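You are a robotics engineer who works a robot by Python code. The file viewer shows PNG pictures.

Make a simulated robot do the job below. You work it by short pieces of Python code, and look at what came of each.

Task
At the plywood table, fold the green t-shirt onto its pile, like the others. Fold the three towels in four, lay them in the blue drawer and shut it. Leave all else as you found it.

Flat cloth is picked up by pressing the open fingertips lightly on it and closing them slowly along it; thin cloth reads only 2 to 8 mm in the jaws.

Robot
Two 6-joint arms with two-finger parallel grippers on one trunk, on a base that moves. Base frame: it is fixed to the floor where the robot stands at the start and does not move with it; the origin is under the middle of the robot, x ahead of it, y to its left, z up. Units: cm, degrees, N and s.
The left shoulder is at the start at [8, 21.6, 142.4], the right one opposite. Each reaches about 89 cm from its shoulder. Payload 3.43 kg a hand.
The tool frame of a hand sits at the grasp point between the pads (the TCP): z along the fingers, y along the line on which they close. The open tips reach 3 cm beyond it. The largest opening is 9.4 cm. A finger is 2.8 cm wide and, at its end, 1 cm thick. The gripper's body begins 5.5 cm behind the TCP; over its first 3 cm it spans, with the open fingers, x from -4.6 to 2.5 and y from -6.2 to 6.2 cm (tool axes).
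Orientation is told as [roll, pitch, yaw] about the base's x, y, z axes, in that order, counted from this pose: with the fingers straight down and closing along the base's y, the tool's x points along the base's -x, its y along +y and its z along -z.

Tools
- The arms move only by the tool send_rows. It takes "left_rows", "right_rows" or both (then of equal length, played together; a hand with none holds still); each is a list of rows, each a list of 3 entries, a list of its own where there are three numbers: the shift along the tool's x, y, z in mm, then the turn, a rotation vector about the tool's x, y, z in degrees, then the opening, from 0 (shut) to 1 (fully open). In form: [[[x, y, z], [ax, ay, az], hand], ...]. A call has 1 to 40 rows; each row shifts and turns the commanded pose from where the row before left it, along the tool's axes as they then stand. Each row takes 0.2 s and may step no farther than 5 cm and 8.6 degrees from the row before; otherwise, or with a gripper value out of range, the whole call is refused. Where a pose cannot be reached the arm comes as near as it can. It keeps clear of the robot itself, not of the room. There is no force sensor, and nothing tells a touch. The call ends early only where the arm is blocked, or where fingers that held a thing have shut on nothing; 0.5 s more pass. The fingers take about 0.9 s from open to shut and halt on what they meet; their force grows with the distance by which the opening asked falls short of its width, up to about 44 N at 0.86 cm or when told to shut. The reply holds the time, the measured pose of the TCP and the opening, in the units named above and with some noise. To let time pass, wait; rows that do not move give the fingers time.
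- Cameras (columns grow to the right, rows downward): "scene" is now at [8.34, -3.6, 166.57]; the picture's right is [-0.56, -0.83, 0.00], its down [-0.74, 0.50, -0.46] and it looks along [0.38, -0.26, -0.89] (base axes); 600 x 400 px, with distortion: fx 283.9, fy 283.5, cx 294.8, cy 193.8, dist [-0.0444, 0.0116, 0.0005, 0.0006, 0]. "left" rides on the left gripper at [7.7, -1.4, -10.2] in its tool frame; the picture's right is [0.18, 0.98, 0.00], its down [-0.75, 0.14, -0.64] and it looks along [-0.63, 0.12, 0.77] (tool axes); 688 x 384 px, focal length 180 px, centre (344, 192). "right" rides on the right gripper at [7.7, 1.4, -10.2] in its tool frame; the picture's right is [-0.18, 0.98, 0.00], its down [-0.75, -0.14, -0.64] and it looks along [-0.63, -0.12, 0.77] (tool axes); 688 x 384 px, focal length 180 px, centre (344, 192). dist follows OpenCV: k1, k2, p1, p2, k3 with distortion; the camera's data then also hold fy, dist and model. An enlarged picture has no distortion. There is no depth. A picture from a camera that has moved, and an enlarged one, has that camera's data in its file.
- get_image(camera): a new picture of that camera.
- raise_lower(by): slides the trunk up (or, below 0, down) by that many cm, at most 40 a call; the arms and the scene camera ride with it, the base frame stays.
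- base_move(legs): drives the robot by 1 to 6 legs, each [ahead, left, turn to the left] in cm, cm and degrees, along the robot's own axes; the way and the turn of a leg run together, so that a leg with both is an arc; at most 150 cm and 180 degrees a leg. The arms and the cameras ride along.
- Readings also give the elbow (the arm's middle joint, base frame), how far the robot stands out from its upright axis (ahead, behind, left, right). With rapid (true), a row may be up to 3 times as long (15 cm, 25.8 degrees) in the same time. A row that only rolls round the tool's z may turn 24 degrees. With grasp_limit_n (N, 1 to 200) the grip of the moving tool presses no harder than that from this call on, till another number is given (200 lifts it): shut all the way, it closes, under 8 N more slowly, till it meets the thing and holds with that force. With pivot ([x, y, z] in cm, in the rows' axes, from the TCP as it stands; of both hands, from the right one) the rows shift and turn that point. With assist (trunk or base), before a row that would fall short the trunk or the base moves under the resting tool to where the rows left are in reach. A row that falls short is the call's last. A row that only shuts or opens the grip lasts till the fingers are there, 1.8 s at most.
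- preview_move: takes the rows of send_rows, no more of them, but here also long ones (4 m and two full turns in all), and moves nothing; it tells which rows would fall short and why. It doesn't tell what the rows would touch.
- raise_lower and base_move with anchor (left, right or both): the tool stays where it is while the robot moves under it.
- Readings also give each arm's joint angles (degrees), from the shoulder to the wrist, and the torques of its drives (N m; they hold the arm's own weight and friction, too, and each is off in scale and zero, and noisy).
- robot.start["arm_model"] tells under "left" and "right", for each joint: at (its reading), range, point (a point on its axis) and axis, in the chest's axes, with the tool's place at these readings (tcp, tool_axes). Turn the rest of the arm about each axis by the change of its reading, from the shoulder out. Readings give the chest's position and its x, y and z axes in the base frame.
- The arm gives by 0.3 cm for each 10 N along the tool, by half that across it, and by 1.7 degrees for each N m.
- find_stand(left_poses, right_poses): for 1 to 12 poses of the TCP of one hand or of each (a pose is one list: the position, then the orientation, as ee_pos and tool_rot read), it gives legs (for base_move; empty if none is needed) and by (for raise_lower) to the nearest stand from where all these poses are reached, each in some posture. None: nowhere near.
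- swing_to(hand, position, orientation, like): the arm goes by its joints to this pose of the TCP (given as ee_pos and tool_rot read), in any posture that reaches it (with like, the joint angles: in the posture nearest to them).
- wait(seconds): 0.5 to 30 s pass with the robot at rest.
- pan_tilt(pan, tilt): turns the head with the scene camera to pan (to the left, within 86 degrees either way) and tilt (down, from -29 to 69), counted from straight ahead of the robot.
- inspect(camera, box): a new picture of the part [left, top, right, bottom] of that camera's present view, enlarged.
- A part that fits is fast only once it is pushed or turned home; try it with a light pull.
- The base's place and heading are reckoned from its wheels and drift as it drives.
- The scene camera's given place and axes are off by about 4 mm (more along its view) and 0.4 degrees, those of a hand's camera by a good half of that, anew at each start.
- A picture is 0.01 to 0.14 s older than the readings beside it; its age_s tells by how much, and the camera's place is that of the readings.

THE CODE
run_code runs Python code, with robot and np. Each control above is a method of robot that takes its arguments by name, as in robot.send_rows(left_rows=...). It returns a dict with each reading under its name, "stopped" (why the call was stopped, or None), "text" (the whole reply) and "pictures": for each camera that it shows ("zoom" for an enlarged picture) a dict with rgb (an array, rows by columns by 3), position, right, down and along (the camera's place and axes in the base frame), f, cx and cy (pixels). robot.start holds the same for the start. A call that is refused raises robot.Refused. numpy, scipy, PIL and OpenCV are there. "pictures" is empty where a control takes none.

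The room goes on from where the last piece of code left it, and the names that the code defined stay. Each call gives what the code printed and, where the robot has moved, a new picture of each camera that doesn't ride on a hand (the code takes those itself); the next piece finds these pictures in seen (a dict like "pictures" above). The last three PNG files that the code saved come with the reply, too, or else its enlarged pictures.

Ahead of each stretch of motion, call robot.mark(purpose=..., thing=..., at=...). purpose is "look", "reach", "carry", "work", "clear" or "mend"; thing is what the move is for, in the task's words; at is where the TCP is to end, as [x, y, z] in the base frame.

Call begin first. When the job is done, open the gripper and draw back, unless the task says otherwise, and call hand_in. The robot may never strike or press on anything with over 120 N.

Request:
begin()

```text
The code runs in /workdir/runs/start0.
time: 0.0
left_ee_pos: [38.77, -3.68, 89.65]
left_tool_rot: [0.0, 0.0, 0.0]
left_finger_gap: 9.4
left_joint angles: [-39.4, 6.8, 0.0, 95.7, 0.0, -102.5, 39.4]
left_joint torques: [0.93, 12.01, 0.62, 6.54, 0.02, -0.07, 0.12]
left_elbow: [14.2, 16.5, 106.9]
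right_ee_pos: [27.18, -42.17, 95.1]
right_tool_rot: [-0.1, -0.2, -0.1]
right_finger_gap: 9.4
right_joint angles: [47.1, -9.7, 0.0, 123.7, 0.1, -113.8, -47.0]
right_joint torques: [0.21, 5.51, 0.27, 8.87, -0.03, 0.0, -0.05]
right_elbow: [6.3, -19.8, 106.1]
trunk travel left (down, up): [-75.6, 8.4]
robot x, y, heading: [0.17, -0.16, -0.0]
stands out: [44.0, 33.0, 31.0, 48.0]
chest position: [0.02, -0.01, 142.42]
chest axes: [[1.0, 0.0, -0.0001], [0.0, 1.0, 0.0001], [0.0001, -0.0001, 1.0]]
head pan, tilt: [-34.0, 62.7]
at 0 s; pictures: scene
```

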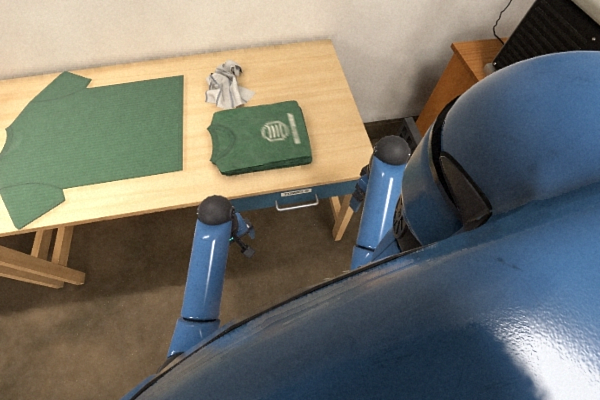

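```python
import json
print(robot.start.keys())
for k,v in robot.start.items():
    if k not in ('pictures','text'): print(k, v)
p=robot.start['pictures']['scene']
print({k:v for k,v in p.items() if k!='rgb'})
print([m for m in dir(robot) if not m.startswith('_')])
from PIL import Image
r=robot.inspect(camera='scene',box=[160,20,400,240])
Image.fromarray(r['pictures']['zoom']['rgb']).save('z1.png')
print(r['text'])
print({k:v for k,v in r['pictures']['zoom'].items() if k!='rgb'}, r['pictures']['zoom']['rgb'].shape)
for c in ('left','right'):
    r=robot.get_image(camera=c)
    Image.fromarray(r['pictures'][c]['rgb']).save(c+'.png')
    print({k:v for k,v in r['pictures'][c].items() if k!='rgb'})
```

```text
dict_keys(['stopped', 'text', 'time', 'left_ee_pos', 'left_tool_rot', 'left_finger_gap', 'left_joint angles', 'left_joint torques', 'left_elbow', 'right_ee_pos', 'right_tool_rot', 'right_finger_gap', 'right_joint angles', 'right_joint torques', 'right_elbow', 'trunk travel left (down, up)', 'robot x, y, heading', 'stands out', 'chest position', 'chest axes', 'head pan, tilt', 'pictures', 'arm_model'])
stopped None
time 0.0
left_ee_pos [38.77, -3.68, 89.65]
left_tool_rot [0.0, 0.0, 0.0]
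left_finger_gap 9.4
left_joint angles [-39.4, 6.8, 0.0, 95.7, 0.0, -102.5, 39.4]
left_joint torques [0.93, 12.01, 0.62, 6.54, 0.02, -0.07, 0.12]
left_elbow [14.2, 16.5, 106.9]
right_ee_pos [27.18, -42.17, 95.1]
right_tool_rot [-0.1, -0.2, -0.1]
right_finger_gap 9.4
right_joint angles [47.1, -9.7, 0.0, 123.7, 0.1, -113.8, -47.0]
right_joint torques [0.21, 5.51, 0.27, 8.87, -0.03, 0.0, -0.05]
right_elbow [6.3, -19.8, 106.1]
trunk travel left (down, up) [-75.6, 8.4]
robot x, y, heading [0.17, -0.16, -0.0]
stands out [44.0, 33.0, 31.0, 48.0]
chest position [0.02, -0.01, 142.42]
chest axes [[1.0, 0.0, -0.0001], [0.0, 1.0, 0.0001], [0.0001, -0.0001, 1.0]]
head pan, tilt [-34.0, 62.7]
arm_model {'left': {'at': [-39.35, 6.82, 0.0, 95.72, 0.02, -102.53, 39.38], 'range': [[-107.0, 107.0], [-66.0, 124.0], [0.0, 0.0], [2.0, 147.0], [-164.0, 164.0], [-115.0, 115.0], [-172.0, 172.0]], 'point': [[7.98, 21.57, 10.21], [7.98, 21.57, 0.02], [8.98, 20.75, -10.78], [14.16, 16.51, -35.53], [22.45, 9.71, -36.93], [38.75, -3.66, -32.24], [38.75, -3.66, -39.24]], 'axis': [[-0.0001, 0.0001, 1.0], [-0.6341, -0.7732, 0.0], [0.0, 0.0, 0.0], [-0.6341, -0.7732, 0.0], [-0.7548, 0.619, -0.2173], [-0.6342, -0.7732, 0.0002], [-0.0001, 0.0004, 1.0]], 'slides': [False, False, False, False, False, False, False], 'tcp': [38.75, -3.66, -52.74], 'tool_axes': [[-1.0, -0.0005, -0.0001], [-0.0005, 1.0, -0.0004], [0.0001, -0.0004, -1.0]]}, 'right': {'at': [47.12, -9.66, 0.0, 123.66, 0.09, -113.85, -47.0], 'range': [[-107.0, 107.0], [-66.0, 124.0], [0.0, 0.0], [2.0, 147.0], [-164.0, 164.0], [-115.0, 115.0], [-172.0, 172.0]], 'point': [[7.98, -21.55, 10.21], [7.98, -21.55, 0.02], [6.74, -20.22, -10.7], [6.33, -19.77, -36.33], [13.67, -27.68, -35.57], [27.1, -42.13, -26.79], [27.12, -42.14, -33.79]], 'axis': [[0.0001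, -0.0001, -1.0], [-0.7327, -0.6805, 0.0], [0.0, 0.0, 0.0], [-0.7327, -0.6805, 0.0], [0.6216, -0.6694, 0.4069], [-0.7323, -0.681, -0.0015], [0.0031, -0.0011, -1.0]], 'slides': [False, False, False, False, False, False, False], 'tcp': [27.16, -42.15, -47.29], 'tool_axes': [[-1.0, 0.0014, -0.0031], [0.0014, 1.0, -0.001], [0.0031, -0.0011, -1.0]]}}
{'position': array([  8.34,  -3.6 , 166.57]), 'right': array([-0.5596, -0.8287,  0.    ]), 'down': array([-0.7363,  0.4972, -0.459 ]), 'along': array([ 0.3804, -0.2569, -0.8884]), 'f': 283.9, 'cx': 294.8, 'cy': 193.8, 'fy': 283.5, 'dist': array([-0.0444,  0.0116,  0.0005,  0.0006,  0.    ]), 'model': 'radial', 'age_s': 0.099}
['Refused', 'start']
1.76 times; it has an f, cx and cy of its own
{'position': array([  8.34,  -3.6 , 166.57]), 'right': array([-0.5596, -0.8287,  0.    ]), 'down': array([-0.7363,  0.4972, -0.459 ]), 'along': array([ 0.3804, -0.2569, -0.8884]), 'f': 498.6, 'cx': 327.1, 'cy': 313.5, 'age_s': 0.099} (396, 600, 3)
{'position': array([31.11, -5.21, 99.77]), 'right': array([-1.848e-01,  9.828e-01,  6.000e-04]), 'down': array([0.754 , 0.1414, 0.6414]), 'along': array([ 0.6303,  0.119 , -0.7671]), 'f': 180.2, 'cx': 344.0, 'cy': 192.0, 'age_s': 0.105}
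{'position': array([ 19.53, -40.71, 105.3 ]), 'right': array([ 1.853e-01,  9.827e-01, -1.000e-04]), 'down': array([ 0.7519, -0.1418,  0.6437]), 'along': array([ 0.6326, -0.1194, -0.7652]), 'f': 180.2, 'cx': 344.0, 'cy': 192.0, 'age_s': 0.104}
at 0 s; pictures: z1.png, left.png, right.png
```

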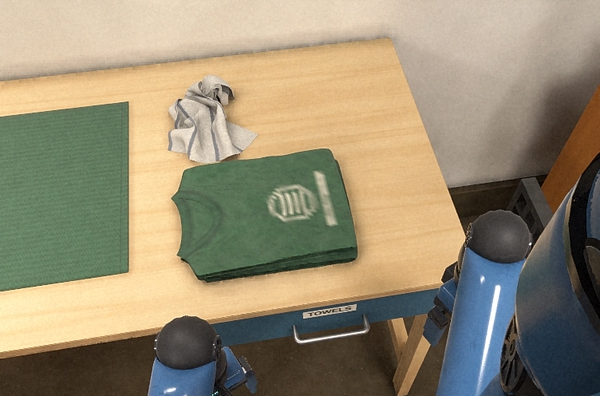

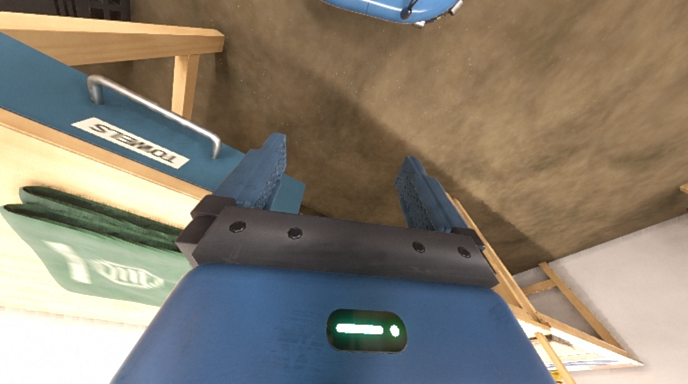

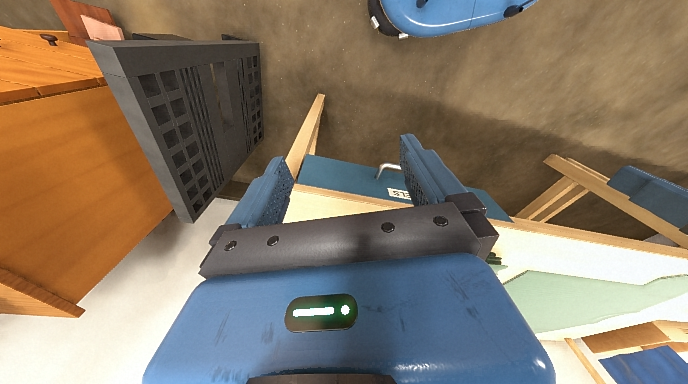

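```python
S0=robot.start['pictures']['scene']
robot.mark(purpose='look',thing='plywood table',at=[38.8,-3.7,89.7])
r=robot.pan_tilt(pan=25,tilt=45)
print(r['text'])
```

```text
time: 1.7
left_ee_pos: [38.77, -3.67, 89.65]
left_tool_rot: [0.0, 0.0, 0.0]
left_finger_gap: 9.4
left_joint angles: [-39.4, 6.8, 0.0, 95.7, 0.0, -102.5, 39.4]
left_joint torques: [0.89, 11.98, 0.58, 6.46, -0.03, -0.03, 0.13]
left_elbow: [14.2, 16.5, 106.9]
right_ee_pos: [27.18, -42.17, 95.1]
right_tool_rot: [-0.1, -0.2, -0.1]
right_finger_gap: 9.4
right_joint angles: [47.1, -9.7, 0.0, 123.7, 0.1, -113.8, -47.0]
right_joint torques: [0.19, 5.51, 0.26, 8.89, -0.03, 0.01, -0.06]
right_elbow: [6.3, -19.8, 106.1]
trunk travel left (down, up): [-75.6, 8.4]
robot x, y, heading: [0.17, -0.16, -0.0]
stands out: [44.0, 33.0, 31.0, 48.0]
chest position: [0.02, -0.01, 142.42]
chest axes: [[1.0, 0.0, -0.0001], [0.0, 1.0, 0.0], [0.0001, 0.0, 1.0]]
head pan, tilt: [24.9, 45.0]
at 2 s; pictures: scene
```

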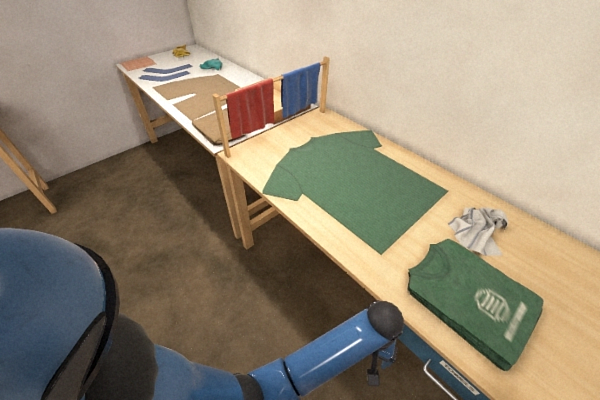

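```python
import cv2
S1=seen['scene']
print({k:v for k,v in S1.items() if k!='rgb'})
def save(p,name,scale=1):
    im=Image.fromarray(p['rgb'] if isinstance(p,dict) else p)
    if scale!=1: im=im.resize((int(im.width*scale),int(im.height*scale)),Image.LANCZOS)
    im.save(name)
def zoom(box,name=None,cam='scene',scale=1):
    r=robot.inspect(camera=cam,box=box)
    p=r['pictures']['zoom']
    if name: save(p,name,scale)
    return p
Z1a=zoom([200,45,350,165],'z1.png',scale=1.5)
Z1b=zoom([250,110,470,265],'z2.png',scale=1.5)
Z1c=zoom([380,190,600,400],'z3.png',scale=1.5)
for z in (Z1a,Z1b,Z1c): print({k:v for k,v in z.items() if k!='rgb'},z['rgb'].shape)
```

```text
{'position': array([ 10.47,   3.45, 168.85]), 'right': array([ 4.216e-01, -9.068e-01, -1.000e-04]), 'down': array([-0.6414, -0.2981, -0.707 ]), 'along': array([ 0.641 ,  0.2981, -0.7073]), 'f': 283.9, 'cx': 294.8, 'cy': 193.8, 'fy': 283.5, 'dist': array([-0.0444,  0.0116,  0.0005,  0.0006,  0.    ]), 'model': 'radial', 'age_s': 0.08}
{'position': array([ 10.47,   3.45, 168.85]), 'right': array([ 4.216e-01, -9.068e-01, -1.000e-04]), 'down': array([-0.6414, -0.2981, -0.707 ]), 'along': array([ 0.641 ,  0.2981, -0.7073]), 'f': 914.8, 'cx': 365.4, 'cy': 488.6, 'age_s': 0.08} (396, 600, 3)
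{'position': array([ 10.47,   3.45, 168.85]), 'right': array([ 4.216e-01, -9.068e-01, -1.000e-04]), 'down': array([-0.6414, -0.2981, -0.707 ]), 'along': array([ 0.641 ,  0.2981, -0.7073]), 'f': 710.9, 'cx': 133.0, 'cy': 214.2, 'age_s': 0.08} (396, 600, 3)
{'position': array([ 10.47,   3.45, 168.85]), 'right': array([ 4.216e-01, -9.068e-01, -1.000e-04]), 'down': array([-0.6414, -0.2981, -0.707 ]), 'along': array([ 0.641 ,  0.2981, -0.7073]), 'f': 513.1, 'cx': 5.9, 'cy': 7.3, 'age_s': 0.08} (396, 600, 3)
at 2 s; pictures: z1.png, z2.png, z3.png
```

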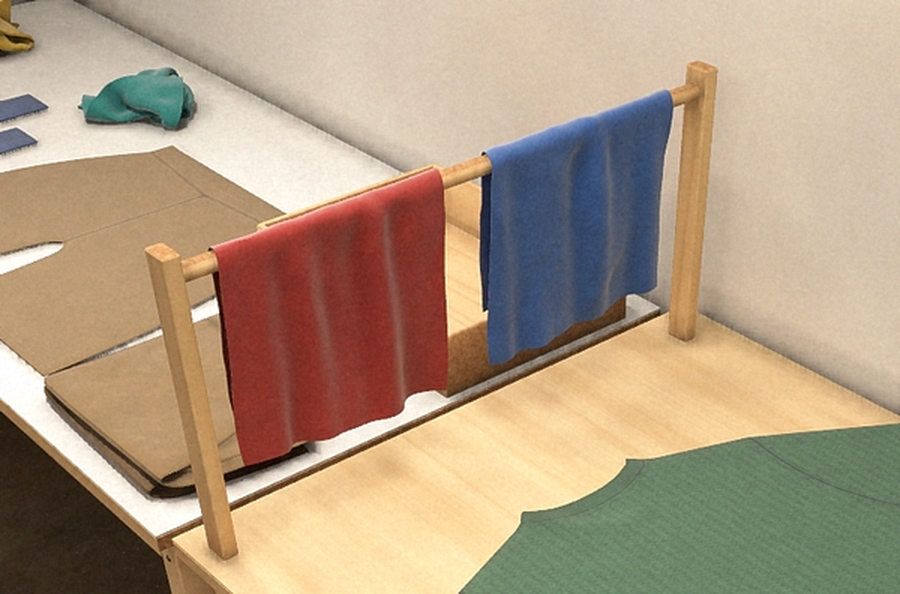

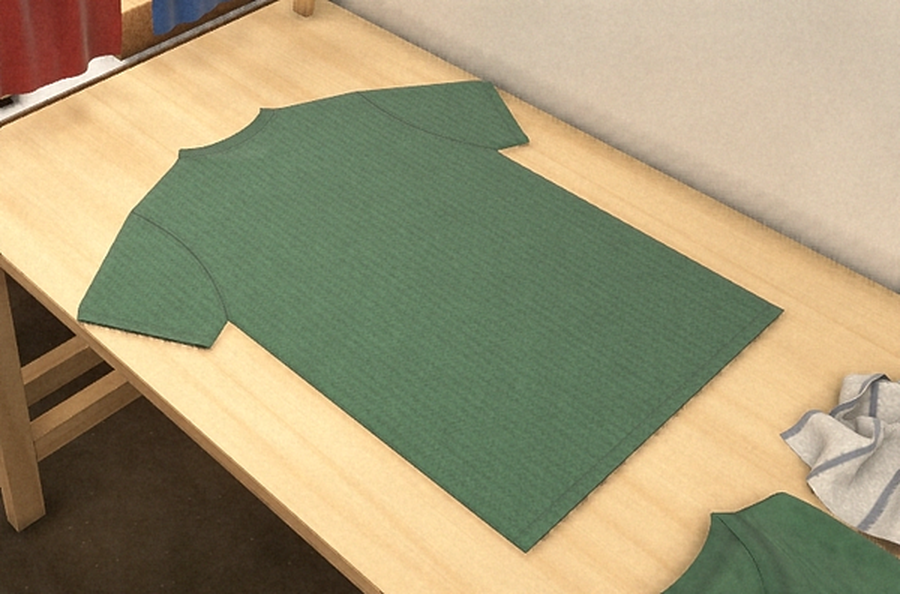

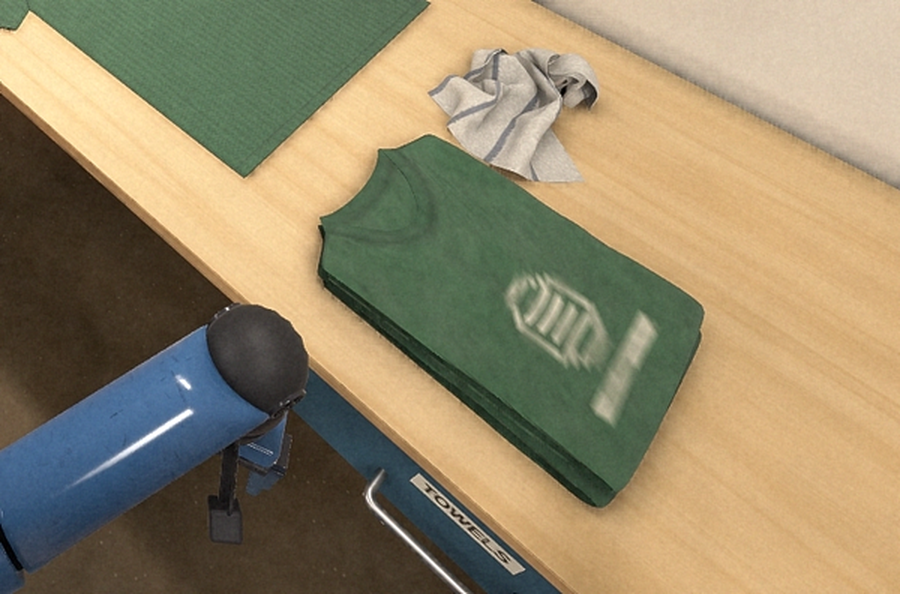

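```python
def ray(p,u,v):
    f=p['f'];fy=p.get('fy',f)
    if 'dist' in p and p['dist'] is not None:
        K=np.array([[f,0,p['cx']],[0,fy,p['cy']],[0,0,1.]])
        x,y=cv2.undistortPoints(np.array([[[u,v]]],float),K,np.array(p['dist'],float))[0,0]
    else:
        x,y=(u-p['cx'])/f,(v-p['cy'])/fy
    d=x*np.array(p['right'])+y*np.array(p['down'])+np.array(p['along'])
    return np.array(p['position'],float),d/np.linalg.norm(d)
def onz(p,u,v,z):
    o,d=ray(p,u,v); return o+d*(z-o[2])/d[2]
def proj(p,P):
    P=np.asarray(P,float); q=P-np.array(p['position'])
    zc=q@np.array(p['along'])
    x=q@np.array(p['right'])/zc; y=q@np.array(p['down'])/zc
    if 'dist' in p and p['dist'] is not None:
        k1,k2,p1,p2,k3=p['dist']; r2=x*x+y*y; g=1+k1*r2+k2*r2**2+k3*r2**3
        x,y=x*g+2*p1*x*y+p2*(r2+2*x*x), y*g+p1*(r2+2*y*y)+2*p2*x*y
    u=p['f']*x+p['cx']; v=p.get('fy',p['f'])*y+p['cy']
    u=np.where(zc>0,u,-1e4)
    return np.stack([u,v],-1)
def tri(*obs):
    A=np.zeros((3,3));b=np.zeros(3);R=[]
    for p,u,v in obs:
        o,d=ray(p,u,v); M=np.eye(3)-np.outer(d,d); A+=M;b+=M@o;R.append((o,d))
    X=np.linalg.solve(A,b)
    return X.round(2),[round(float(np.linalg.norm(np.cross(X-o,d))),2) for o,d in R]
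def ortho(p,z,xr,yr,s=6,name=None,grid=10):
    # top view: picture up = +x, picture left = +y
    xs=np.arange(xr[1],xr[0],-1/s); ys=np.arange(yr[1],yr[0],-1/s)
    X,Y=np.meshgrid(xs,ys,indexing='ij')
    uv=proj(p,np.stack([X,Y,np.full_like(X,z)],-1)).astype(np.float32)
    im=cv2.remap(np.ascontiguousarray(p['rgb']),uv[...,0],uv[...,1],cv2.INTER_CUBIC)
    if grid:
        ov=im.copy()
        for x in range(int(np.ceil(xr[0]/grid))*grid,int(xr[1])+1,grid):
            r=int(round((xr[1]-x)*s)); cv2.line(ov,(0,r),(im.shape[1],r),(0,255,255),1)
        for y in range(int(np.ceil(yr[0]/grid))*grid,int(yr[1])+1,grid):
            c=int(round((yr[1]-y)*s)); cv2.line(ov,(c,0),(c,im.shape[0]),(0,255,255),1)
        im=cv2.addWeighted(ov,0.35,im,0.65,0)
        for x in range(int(np.ceil(xr[0]/grid))*grid,int(xr[1])+1,grid):
            r=int(round((xr[1]-x)*s)); cv2.putText(im,str(x),(2,r-2),0,0.4,(255,0,255),1)
        for y in range(int(np.ceil(yr[0]/grid))*grid,int(yr[1])+1,grid):
            c=int(round((yr[1]-y)*s)); cv2.putText(im,str(y),(c+2,12),0,0.4,(255,0,255),1)
    if name: save(im,name)
    return im
L0=robot.get_image(camera='left')['pictures']['left']
R0=robot.get_image(camera='right')['pictures']['right']
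save(S0,'a.png',2)
save(L0,'b.png',2);save(R0,'c.png',2)
print(tri((S0,182.5,170.5),(Z1b,526/1.5,552/1.5)))
print(tri((S0,183.5,75.5),(Z1b,784/1.5,311/1.5)))
print(tri((S0,18,229),(Z1b,78/1.5,320/1.5)))
```

```text
(array([69.41, -0.65, 88.49]), [0.04, 0.04])
(array([111.47, -19.11,  88.32]), [0.03, 0.03])
(array([75.16, 47.1 , 92.07]), [0.14, 0.14])
at 2 s; pictures: a.png, b.png, c.png
```

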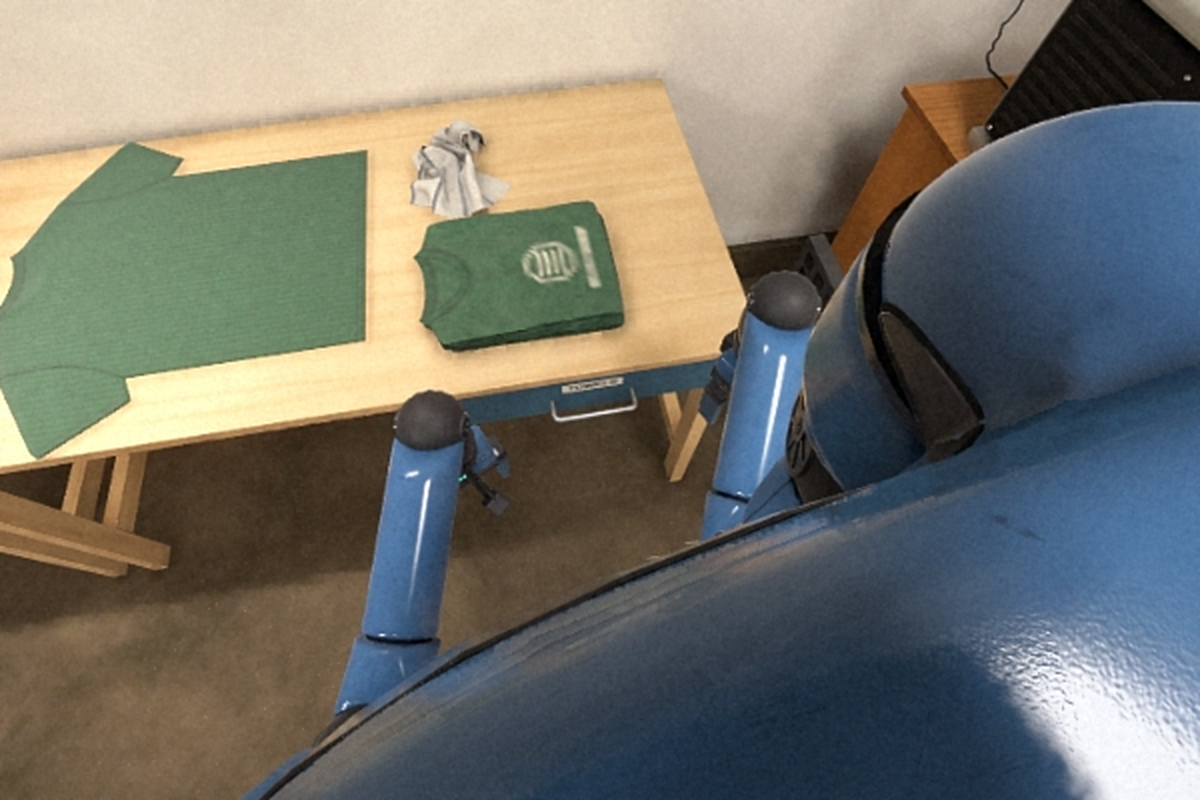

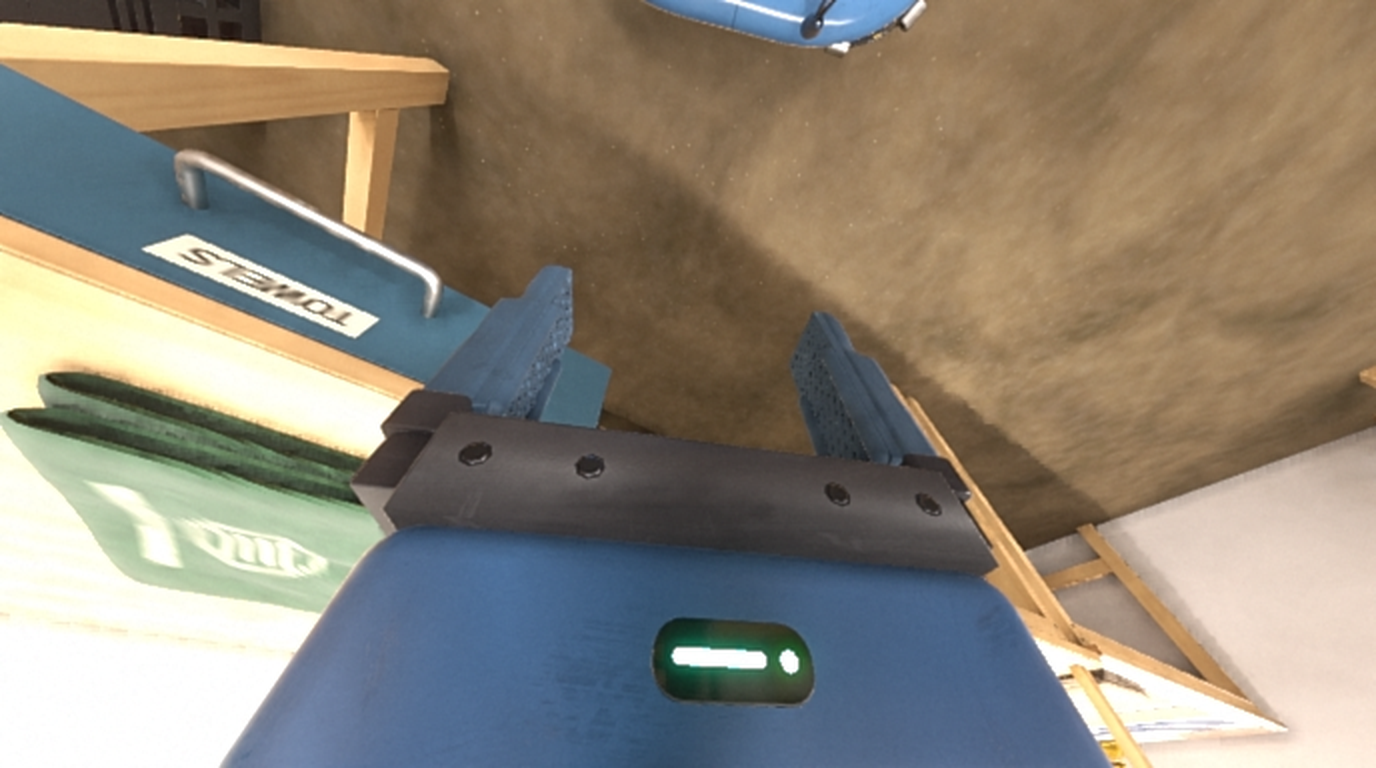

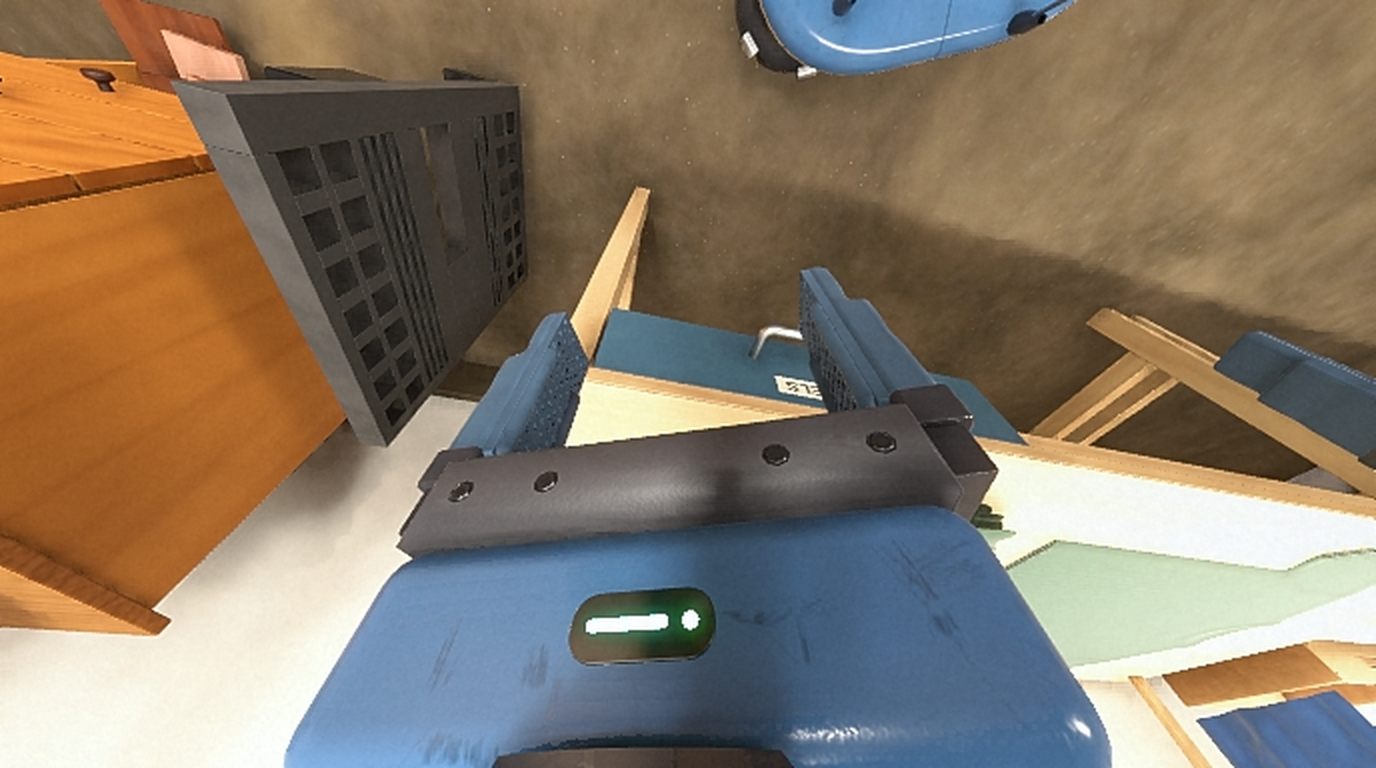

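```python
def h(u,s=2): return (u+0.5)/s-0.5
print('hem near',tri((S0,182.3,170.3),(Z1b,h(526,1.5),h(552,1.5)),(R0,h(1057),h(541))))
print('label TL',tri((Z1c,h(417,1.5),h(474,1.5)),(L0,h(358),h(338))))
print('label TR',tri((Z1c,h(527,1.5),h(568,1.5)),(L0,h(142),h(250))))
print('label BR',tri((Z1c,h(514,1.5),h(576,1.5)),(L0,h(190),h(235))))
print('handle baseL',tri((Z1c,h(384,1.5),h(471,1.5)),(L0,h(429),h(316))))
print('handle cornerL',tri((Z1c,h(370,1.5),h(495,1.5)),(L0,h(430),h(278))))
print('handle cornerR',tri((S0,h(635),h(406)),(L0,h(188),h(160))))
print('handle baseR',tri((S0,h(632),h(391)),(L0,h(198),h(205)),(R0,h(754),h(356))))
print('pile top corner',tri((Z1c,h(614,1.5),h(492,1.5)),(L0,h(5),h(413))))
print('pile bot corner',tri((Z1c,h(603,1.5),h(506,1.5)),(L0,h(42),h(378))))
print('leg foot', onz(S0,h(677),h(481),0), onz(L0,h(445),h(75),0), onz(R0,h(645),h(189),0))
print('leg foot2', onz(S0,h(168),h(568),0), onz(R0,h(1100),h(312),0))
```

```text
hem near (array([74.72, -0.78, 81.75]), [0.42, 0.33, 0.32])
label TL (array([ 48.81, -25.46,  78.27]), [0.06, 0.06])
label TR (array([ 44.72, -35.86,  78.08]), [0.06, 0.06])
label BR (array([ 44.59, -35.85,  75.37]), [0.04, 0.04])
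handle baseL (array([ 49.89, -23.89,  72.79]), [0.03, 0.03])
handle cornerL (array([ 46.61, -22.89,  72.7 ]), [0.23, 0.23])
handle cornerR (array([ 40.54, -35.21,  73.52]), [0.05, 0.05])
handle baseR (array([ 43.94, -37.54,  72.25]), [0.5, 0.2, 0.36])
pile top corner (array([ 52.09, -40.24,  85.26]), [0.04, 0.04])
pile bot corner (array([ 51.33, -40.32,  83.14]), [0.0, 0.0])
leg foot [ 38.37355594 -55.85563049   0.        ] [ 39.24956364 -55.62618429   0.        ] [ 38.65091427 -55.94149801   0.        ]
leg foot2 [99.52823267 82.67217935  0.        ] [101.08544974  80.62439064   0.        ]
at 2 s; pictures: none, as the robot has not moved
```

```python
ZT=81.5
ortho(S0,ZT,(20,160),(-100,80),s=6,name='a.png')
ortho(S1,ZT,(30,190),(-60,120),s=6,name='b.png')
def Pz(p,u,v,z=None,s=1): return onz(p,h(u,s),h(v,s),ZT if z is None else z).round(1)
print('table far right',Pz(S0,661,79,s=2),'near edge',Pz(S0,720,356,s=2),Pz(S0,2,464,s=2),'far edge',Pz(S0,2,159,s=2))
print('table near left',Pz(Z1a,172,540,s=1.5),'far left',Pz(Z1a,690,303,s=1.5))
for n,(u,v) in dict(hemN=(526,552),hemF=(784,311),pitN=(229,322),pitF=(499,150),cuffN_lo=(210,348),cuffN_hi=(78,320),cuffF_lo=(529,143),cuffF_hi=(490,81),neckN=(180,150),neckF=(262,108),shN=(134,212),shF=(358,92)).items():
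    print(n,Pz(Z1b,u,v,s=1.5))
```

```text
table far right [104.4 -88.9  81.5] near edge [ 37.3 -50.5  81.5] [87.1 59.3 81.5] far edge [167.   48.9  81.5]
table near left [99.  88.1 81.5] far left [169.7  57.   81.5]
hemN [74.6 -1.  81.5]
hemF [120.  -21.   81.5]
pitN [91.  37.2 81.5]
pitF [137.4  16.9  81.5]
cuffN_lo [86.3 37.4 81.5]
cuffN_hi [83.9 53.2 81.5]
cuffF_lo [140.8  13.5  81.5]
cuffF_hi [154.   22.3  81.5]
neckN [118.8  56.8  81.5]
neckF [133.1  50.5  81.5]
shN [104.2  56.4  81.5]
shF [142.9  39.3  81.5]
at 2 s; pictures: a.png, b.png
```

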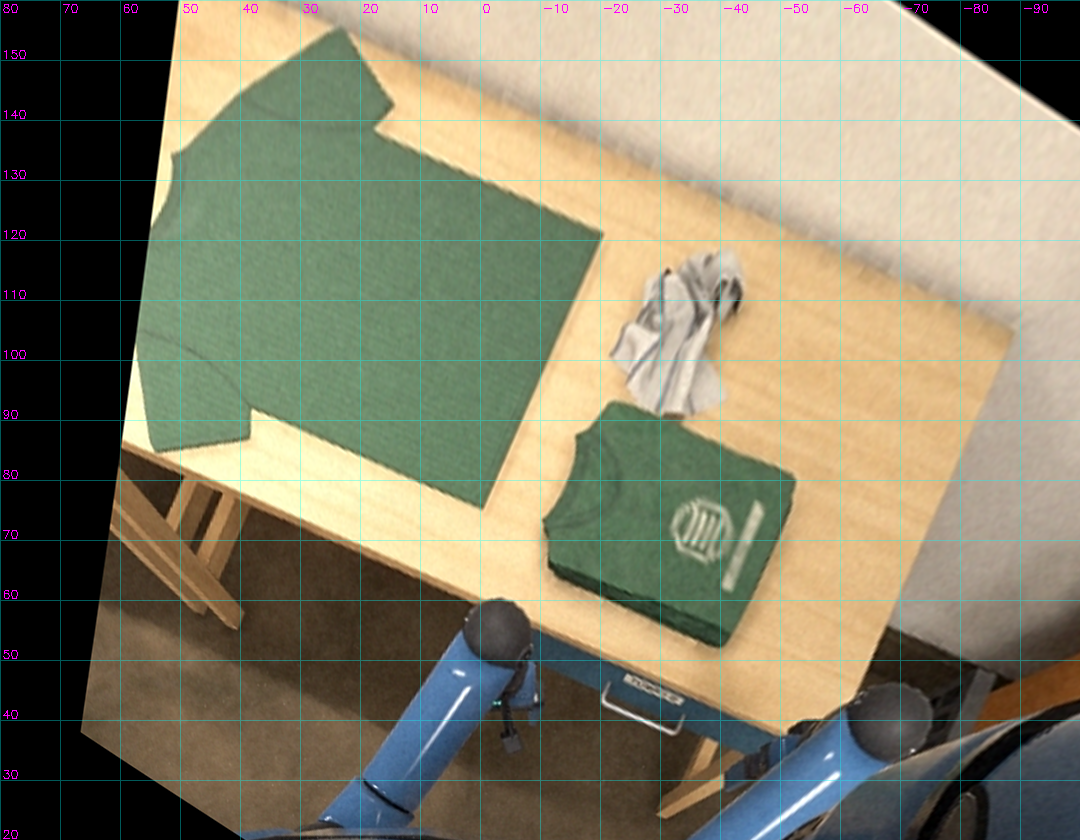

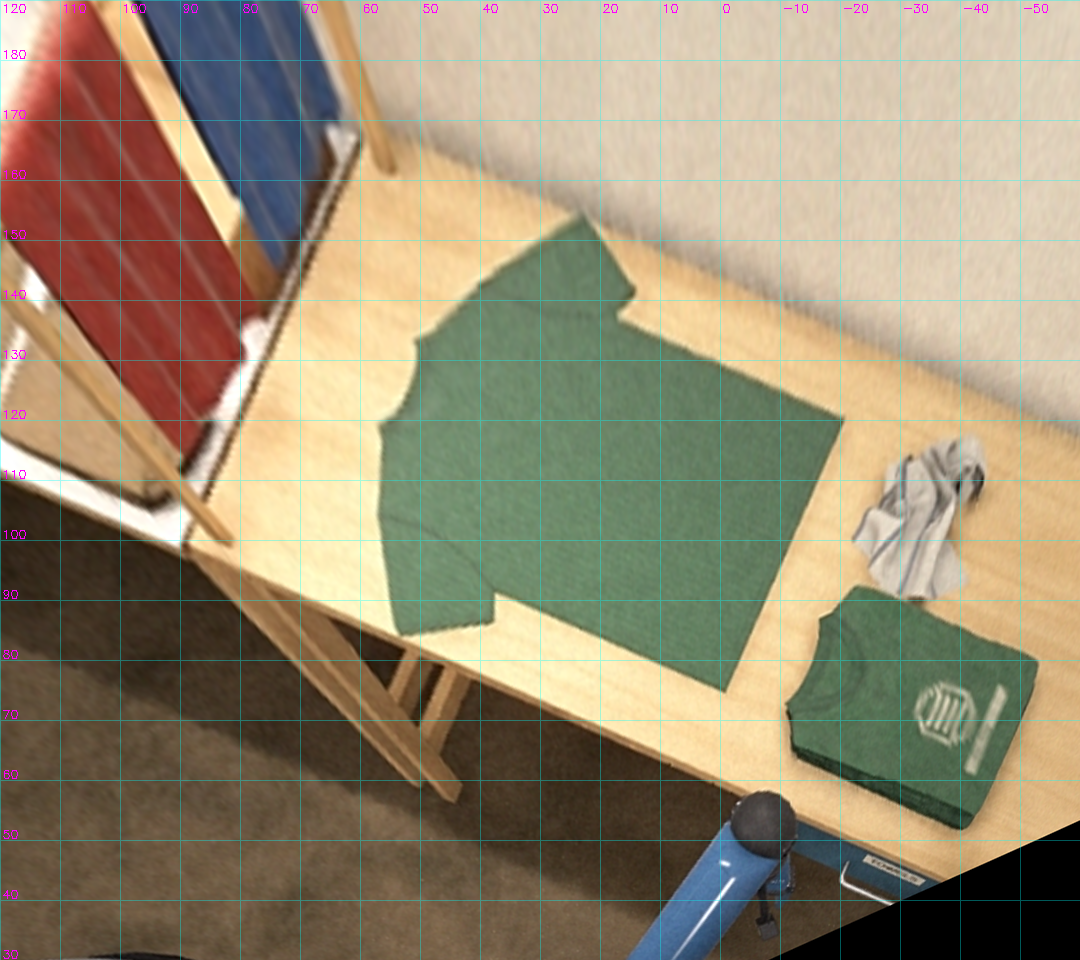

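```python
from scipy.spatial.transform import Rotation as Rot, Slerp
TH=np.radians(-24.0)
EA=np.array([np.cos(TH),np.sin(TH),0]);EB=np.array([-np.sin(TH),np.cos(TH),0]);EZ=np.array([0,0,1.])
A0=54.6
RT=np.stack([EA,EB,EZ],1)
OFF=np.zeros(3)
def W(p): 
    p=np.asarray(p,float); return (p+np.array([A0,0,0]))@RT.T
def T(P):
    return np.asarray(P,float)@RT-np.array([A0,0,0])
def TZ(p,u,v,z=None,s=1): return T(onz(p,h(u,s),h(v,s),ZT if z is None else z)).round(1)
def top(p,z,ar,br,s=8,name=None,grid=10,pts=None):
    aa=ar[1]-(np.arange(int((ar[1]-ar[0])*s)))/s; bb=br[1]-(np.arange(int((br[1]-br[0])*s)))/s
    A,B=np.meshgrid(aa,bb,indexing='ij')
    uv=proj(p,W(np.stack([A,B,np.full_like(A,z)],-1))).astype(np.float32)
    im=cv2.remap(np.ascontiguousarray(p['rgb']),uv[...,0],uv[...,1],cv2.INTER_CUBIC)
    if grid:
        ov=im.copy()
        As=range(int(np.ceil(ar[0]/grid))*grid,int(ar[1])+1,grid);Bs=range(int(np.ceil(br[0]/grid))*grid,int(br[1])+1,grid)
        for x in As:
            r=int(round((ar[1]-x)*s)); cv2.line(ov,(0,r),(im.shape[1],r),(0,255,255),1)
        for y in Bs:
            c=int(round((br[1]-y)*s)); cv2.line(ov,(c,0),(c,im.shape[0]),(0,255,255),1)
        im=cv2.addWeighted(ov,0.3,im,0.7,0)
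        for x in As:
            r=int(round((ar[1]-x)*s)); cv2.putText(im,str(x),(2,r-2),0,0.45,(255,0,255),1)
        for y in Bs:
            c=int(round((br[1]-y)*s)); cv2.putText(im,str(y),(c+2,12),0,0.45,(255,0,255),1)
    if pts is not None:
        for q in pts: cv2.circle(im,(int(round((br[1]-q[1])*s)),int(round((ar[1]-q[0])*s))),4,(255,0,0),1)
    if name: save(im,name)
    return im
top(S1,ZT,(-10,85),(-40,125),s=7,name='a.png')
top(Z1c,85.3,(0,50),(-25,35),s=14,name='b.png',grid=5)
for z in (10,20,30): print(z,onz(L0,h(830),h(45),z).round(1),onz(R0,h(830),h(75),z).round(1),onz(L0,h(905),h(20),z).round(1),onz(R0,h(745),h(40),z).round(1))
# arm model
AM=robot.start['arm_model']
JI=[0,1,3,4,5,6]
def fk(hand,q,full=False):
    m=AM[hand]; R=np.eye(3); t=np.zeros(3); pts=[]
    for k,j in enumerate(JI):
        ax=np.array(m['axis'][j]);ax=ax/np.linalg.norm(ax); pt=np.array(m['point'][j])
        pts.append(R@pt+t)
        Rj=Rot.from_rotvec(ax*np.radians(q[k]-m['at'][j])).as_matrix()
        t=R@(pt-Rj@pt)+t; R=R@Rj
    p=R@np.array(m['tcp'])+t; Rt=R@np.array(m['tool_axes']).T
    return (p,Rt,pts) if full else (p,Rt)
for hd in ('left','right'):
    p,R,pts=fk(hd,[0,0,2,0,0,0],True); print(hd,p.round(1),R.round(2),np.round(pts,1))
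    p,R,pts=fk(hd,[0,90,2,0,0,0],True); print(hd,p.round(1),np.round(pts,1))
```

```text
10 [21.1 19.1 10. ] [ 23.8 -12.6  10. ] [15.7 30.7 10. ] [ 15.6 -29.   10. ]
20 [22.2 16.4 20. ] [ 23.4 -15.6  20. ] [17.4 26.7 20. ] [ 16.  -30.2  20. ]
30 [23.3 13.7 30. ] [ 22.9 -18.5  30. ] [19.1 22.7 30. ] [ 16.4 -31.4  30. ]
left [  9.8  21.6 -88.6] [[-1.    0.    0.04]
 [ 0.    1.   -0.  ]
 [-0.04 -0.   -1.  ]] [[  8.   21.6  10.2]
 [  8.   21.6   0. ]
 [ 11.7  21.6 -36.2]
 [  8.3  21.6 -46.5]
 [  9.1  21.6 -68.1]
 [  9.3  21.6 -75.1]]
left [96.6 21.6  1.9] [[ 8.  21.6 10.2]
 [ 8.  21.6  0. ]
 [44.2 21.6  3.7]
 [54.5 21.6  0.4]
 [76.1 21.6  1.1]
 [83.1 21.6  1.4]]
right [  9.8 -21.6 -88.6] [[-1.   -0.    0.04]
 [-0.    1.   -0.  ]
 [-0.04 -0.   -1.  ]] [[  8.  -21.6  10.2]
 [  8.  -21.6   0. ]
 [ 11.7 -21.6 -36.2]
 [  8.3 -21.6 -46.5]
 [  9.1 -21.6 -68.1]
 [  9.3 -21.6 -75.1]]
right [ 96.6 -21.5   1.9] [[  8.  -21.6  10.2]
 [  8.  -21.6   0. ]
 [ 44.2 -21.5   3.7]
 [ 54.5 -21.5   0.4]
 [ 76.1 -21.5   1.1]
 [ 83.1 -21.5   1.4]]
at 2 s; pictures: a.png, b.png
```

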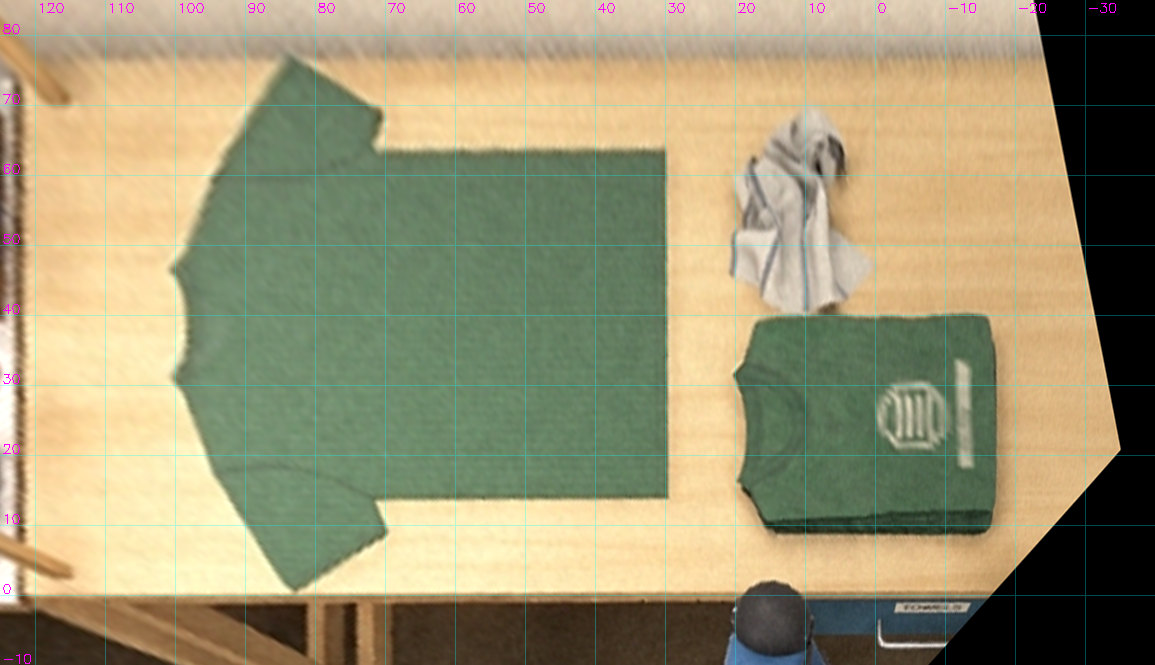

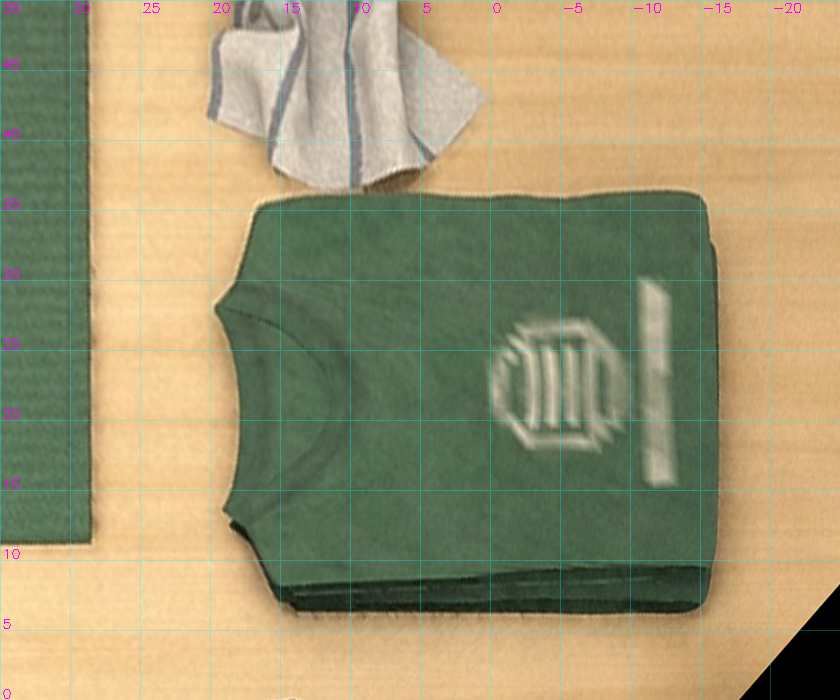

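```python
from scipy.optimize import least_squares
import time
R0M=np.diag([-1.,1.,-1.])
def rpy2R(rpy): return Rot.from_euler('xyz',rpy,degrees=True).as_matrix()@R0M
def R2rpy(R): return Rot.from_matrix(R@R0M).as_euler('xyz',degrees=True)
def Rz(d): return Rot.from_euler('z',d,degrees=True).as_matrix()
def Ry(d): return Rot.from_euler('y',d,degrees=True).as_matrix()
def Rx(d): return Rot.from_euler('x',d,degrees=True).as_matrix()
def ori(yaw=0,tilt=0,tdir=0):
    # table frame: hand yawed by yaw; fingers lean by tilt toward azimuth tdir (0=+a, 90=+b)
    return Rz(tdir)@Ry(-tilt)@Rz(-tdir)@Rz(yaw)@R0M
RNG={hd:np.array(AM[hd]['range'])[JI] for hd in ('left','right')}
Q0={hd:np.array(AM[hd]['at'])[JI] for hd in ('left','right')}
def ik(hand,p,R,q0=None):
    lo,hi=RNG[hand].T
    def f(q):
        pp,RR=fk(hand,q); return np.r_[pp-p,Rot.from_matrix(RR@R.T).as_rotvec()*25]
    if q0 is None:
        az=np.degrees(np.arctan2(p[1]-(21.6 if hand=='left' else -21.6),p[0]-8))
        q0=np.array([az if hand=='left' else -az,20,90,0,-100,0.])
    s=least_squares(f,np.clip(q0,lo+.5,hi-.5),bounds=(lo,hi),x_scale=30,max_nfev=60)
    return s.x,np.linalg.norm(s.fun)
def ikT(hand,pT,RTt,base,zs,q0=None):
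    # base=(a,b,heading rel. to table); zs shoulder height
    Rb=Rz(base[2]); p=Rb.T@(np.array(pT,float)-np.array([base[0],base[1],zs])); q,e=ik(hand,p,Rb.T@RTt,q0)
    pts=fk(hand,q,True)[2]; pts=[Rb@x+np.array([base[0],base[1],zs]) for x in pts]
    return q,e,pts
def chk(hand,poses,base,zs):
    q=None
    for pT,R in poses:
        q,e,pts=ikT(hand,pT,R,base,zs,q)
        print(hand,np.round(pT,0),'err %.1f'%e,q.round(0),'elbow',pts[2].round(0))
ST=dict(robot.start)
def upd(r):
    for k,v in r.items():
        if k not in('pictures',): ST[k]=v
    return r
def pose(hand):
    return T(ST[hand+'_ee_pos']), RT.T@rpy2R(ST[hand+'_tool_rot'])
def baseT():
    x,y,hd=ST['robot x, y, heading']; p=T([x,y,0]); return np.array([p[0],p[1],hd-np.degrees(TH)])
print(baseT(),pose('left'),pose('right'))
for zs in (125,135):
  for ba in (-38,):
    print('zs',zs,'base a',ba)
    chk('left',[((3,82,84.5),ori(-90)),((-16,82,90),ori(-90)),((8,82,108),ori(-90)),((31,82,86),ori(-90))],(ba,57,0),zs)
    chk('right',[((16,32,84.5),ori(90)),((-3,32,88),ori(90)),((8,32,95),ori(90)),((18,32,86),ori(90))],(ba,57,0),zs)
a=zoom([255,165,310,205],'a.png',scale=1.5)
b=zoom([355,225,410,262],'b.png',scale=1.5)
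c=zoom([280,125,340,165],'c.png',scale=1.5)
```

```text
[-54.37961941  -0.07702204  24.        ] (array([-17.68505176,  12.40733237,  89.65      ]), array([[-0.91354546, -0.40673664,  0.        ],
       [-0.40673664,  0.91354546,  0.        ],
       [ 0.        ,  0.        , -1.        ]])) (array([-12.61775022, -27.46910999,  95.1       ]), array([[-9.14248385e-01, -4.05135400e-01,  3.89844211e-03],
       [-4.05139119e-01,  9.14255031e-01, -1.81467462e-04],
       [-3.49065142e-03, -1.74531773e-03, -9.99992385e-01]]))
zs 125 base a -38
left [ 3. 82. 84.] err 4.0 [   6.   -3.  125.   -0. -115.  -96.] elbow [-28.  79.  89.]
left [-16  82  90] err 7.7 [  14.  -29.  147.   -0. -115. -104.] elbow [-44.  75.  92.]
left [  8  82 108] err 17.9 [   5.   10.  137.   -0. -115.  -95.] elbow [-20.  79.  90.]
left [31 82 86] err 0.0 [   3.   48.   55.    0. -102.  -93.] elbow [ -1.  80. 103.]
right [16. 32. 84.] err 1.8 [   4.   20.   98.    0. -115.  -94.] elbow [-14.  34.  92.]
right [-3 32 88] err 6.0 [   7.  -14.  140.    0. -115.  -97.] elbow [-35.  36.  89.]
right [ 8 32 95] err 10.1 [   5.    6.  127.    0. -115.  -95.] elbow [-23.  35.  89.]
right [18 32 86] err 2.1 [   4.   24.   94.    0. -115.  -94.] elbow [-12.  34.  93.]
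zs 135 base a -38
left [ 3. 82. 84.] err 0.0 [   6.   -3.  111.   -0. -108.  -96.] elbow [-28.  79.  99.]
left [-16  82  90] err 0.0 [  14.  -33.  144.   -0. -111. -104.] elbow [-46.  75. 103.]
left [  8  82 108] err 11.9 [   5.    6.  130.   -0. -115.  -95.] elbow [-22.  79.  99.]
left [31 82 86] err 0.0 [  3.  50.  32.  -0. -82. -93.] elbow [  0.  80. 115.]
right [16. 32. 84.] err 0.0 [   4.   17.   85.    0. -103.  -94.] elbow [-16.  34. 102.]
right [-3 32 88] err 0.0 [   7.  -11.  125.    0. -114.  -97.] elbow [-33.  36.  99.]
right [ 8 32 95] err 3.9 [   5.    6.  116.    0. -115.  -95.] elbow [-23.  35.  99.]
right [18 32 86] err 0.0 [   4.   21.   83.    0. -104.  -94.] elbow [-14.  34. 103.]
at 2 s; pictures: a.png, b.png, c.png
```

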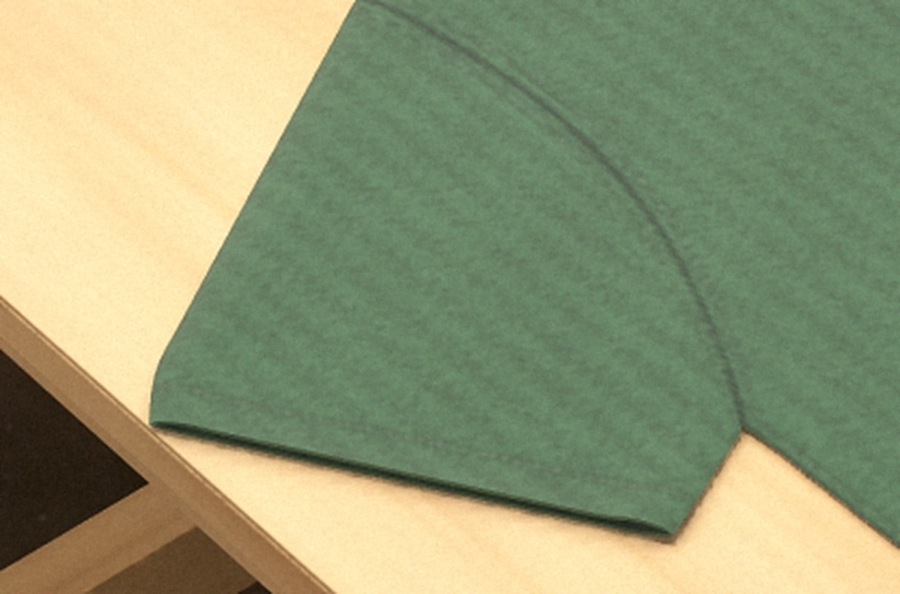

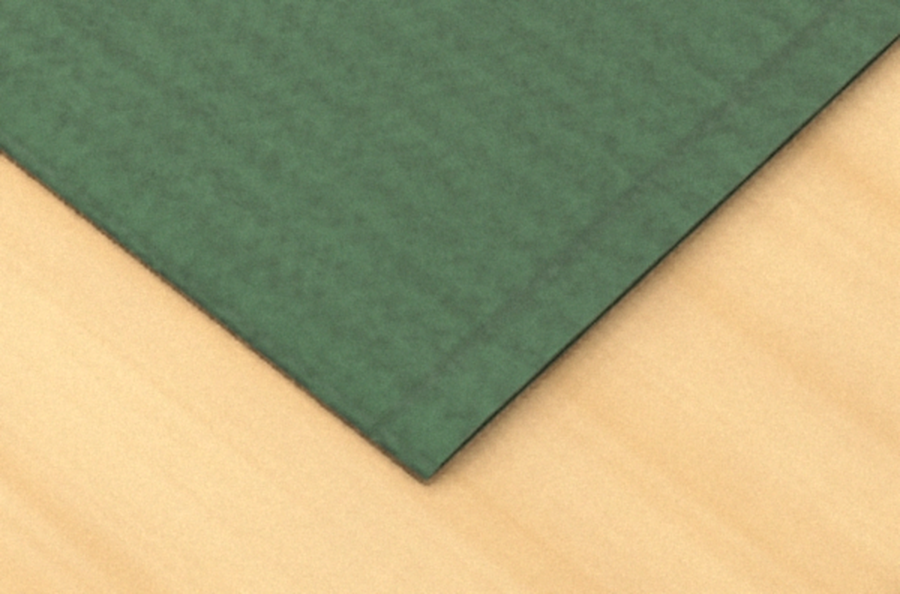

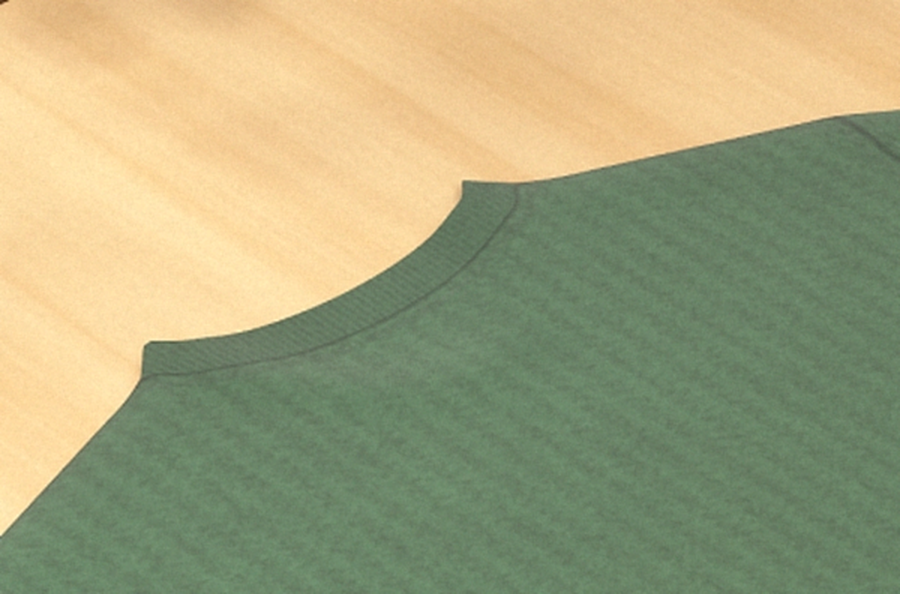

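```python
def leg_to(a,b,hd):
    c=baseT(); d=(Rz(-c[2])@np.array([a-c[0],b-c[1],0]))[:2]; t=np.radians(hd-c[2])
    if abs(t)>1e-3:
        V=np.array([[np.sin(t),-(1-np.cos(t))],[1-np.cos(t),np.sin(t)]])/t; d=np.linalg.solve(V,d)
    return [round(float(d[0]),2),round(float(d[1]),2),round(float(hd-c[2]),2)]
def show(r=None):
    if r is not None and r.get('stopped'): print('STOPPED',r['stopped'])
    for hd in ('left','right'):
        p,R=pose(hd); print(hd,p.round(2),'rpy',R2rpy(R).round(1),'gap',ST[hd+'_finger_gap'],'q',ST[hd+'_joint angles'],'tq',ST[hd+'_joint torques'])
    print('t',ST['time'],'base',baseT().round(1),'zs',ST['chest position'][2],'out',ST['stands out'],'head',ST['head pan, tilt'])
def mark(purpose,thing,pT): robot.mark(purpose=purpose,thing=thing,at=[round(float(x),1) for x in W(pT)])
def snap(cam='scene',name=None,scale=1):
    p=robot.get_image(camera=cam)['pictures'][cam]
    if name: save(p,name,scale)
    return p
mark('reach','green t-shirt',(3.8,82.2,84.5))
lg=leg_to(-36,57,0);print(lg)
r=upd(robot.base_move(legs=[lg])); show(r)
r=upd(robot.pan_tilt(pan=0,tilt=56))
S2=snap()
top(S2,ZT,(-15,85),(-25,125),s=7,name='a.png')
```

```text
[30.06, 52.39, -24.0]
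left [ 1.87 50.97 89.63] rpy [-0.1  0.  -0.2] gap 9.4 q [-39.4, 6.8, 0.0, 95.7, 0.0, -102.5, 39.4] tq [1.0, 12.04, 0.61, 6.66, 0.06, -0.04, 0.1]
right [-9.85 12.52 95.12] rpy [-0.1 -0.1 -0.3] gap 9.4 q [47.1, -9.7, 0.0, 123.7, 0.1, -113.8, -47.0] tq [-0.01, 5.72, 0.24, 8.96, -0.08, 0.01, -0.02]
t 5.5 base [-36.7  54.6   0. ] zs 142.42 out [44.0, 34.0, 37.0, 48.0] head [24.9, 45.0]
at 7 s; pictures: scene, a.png
```

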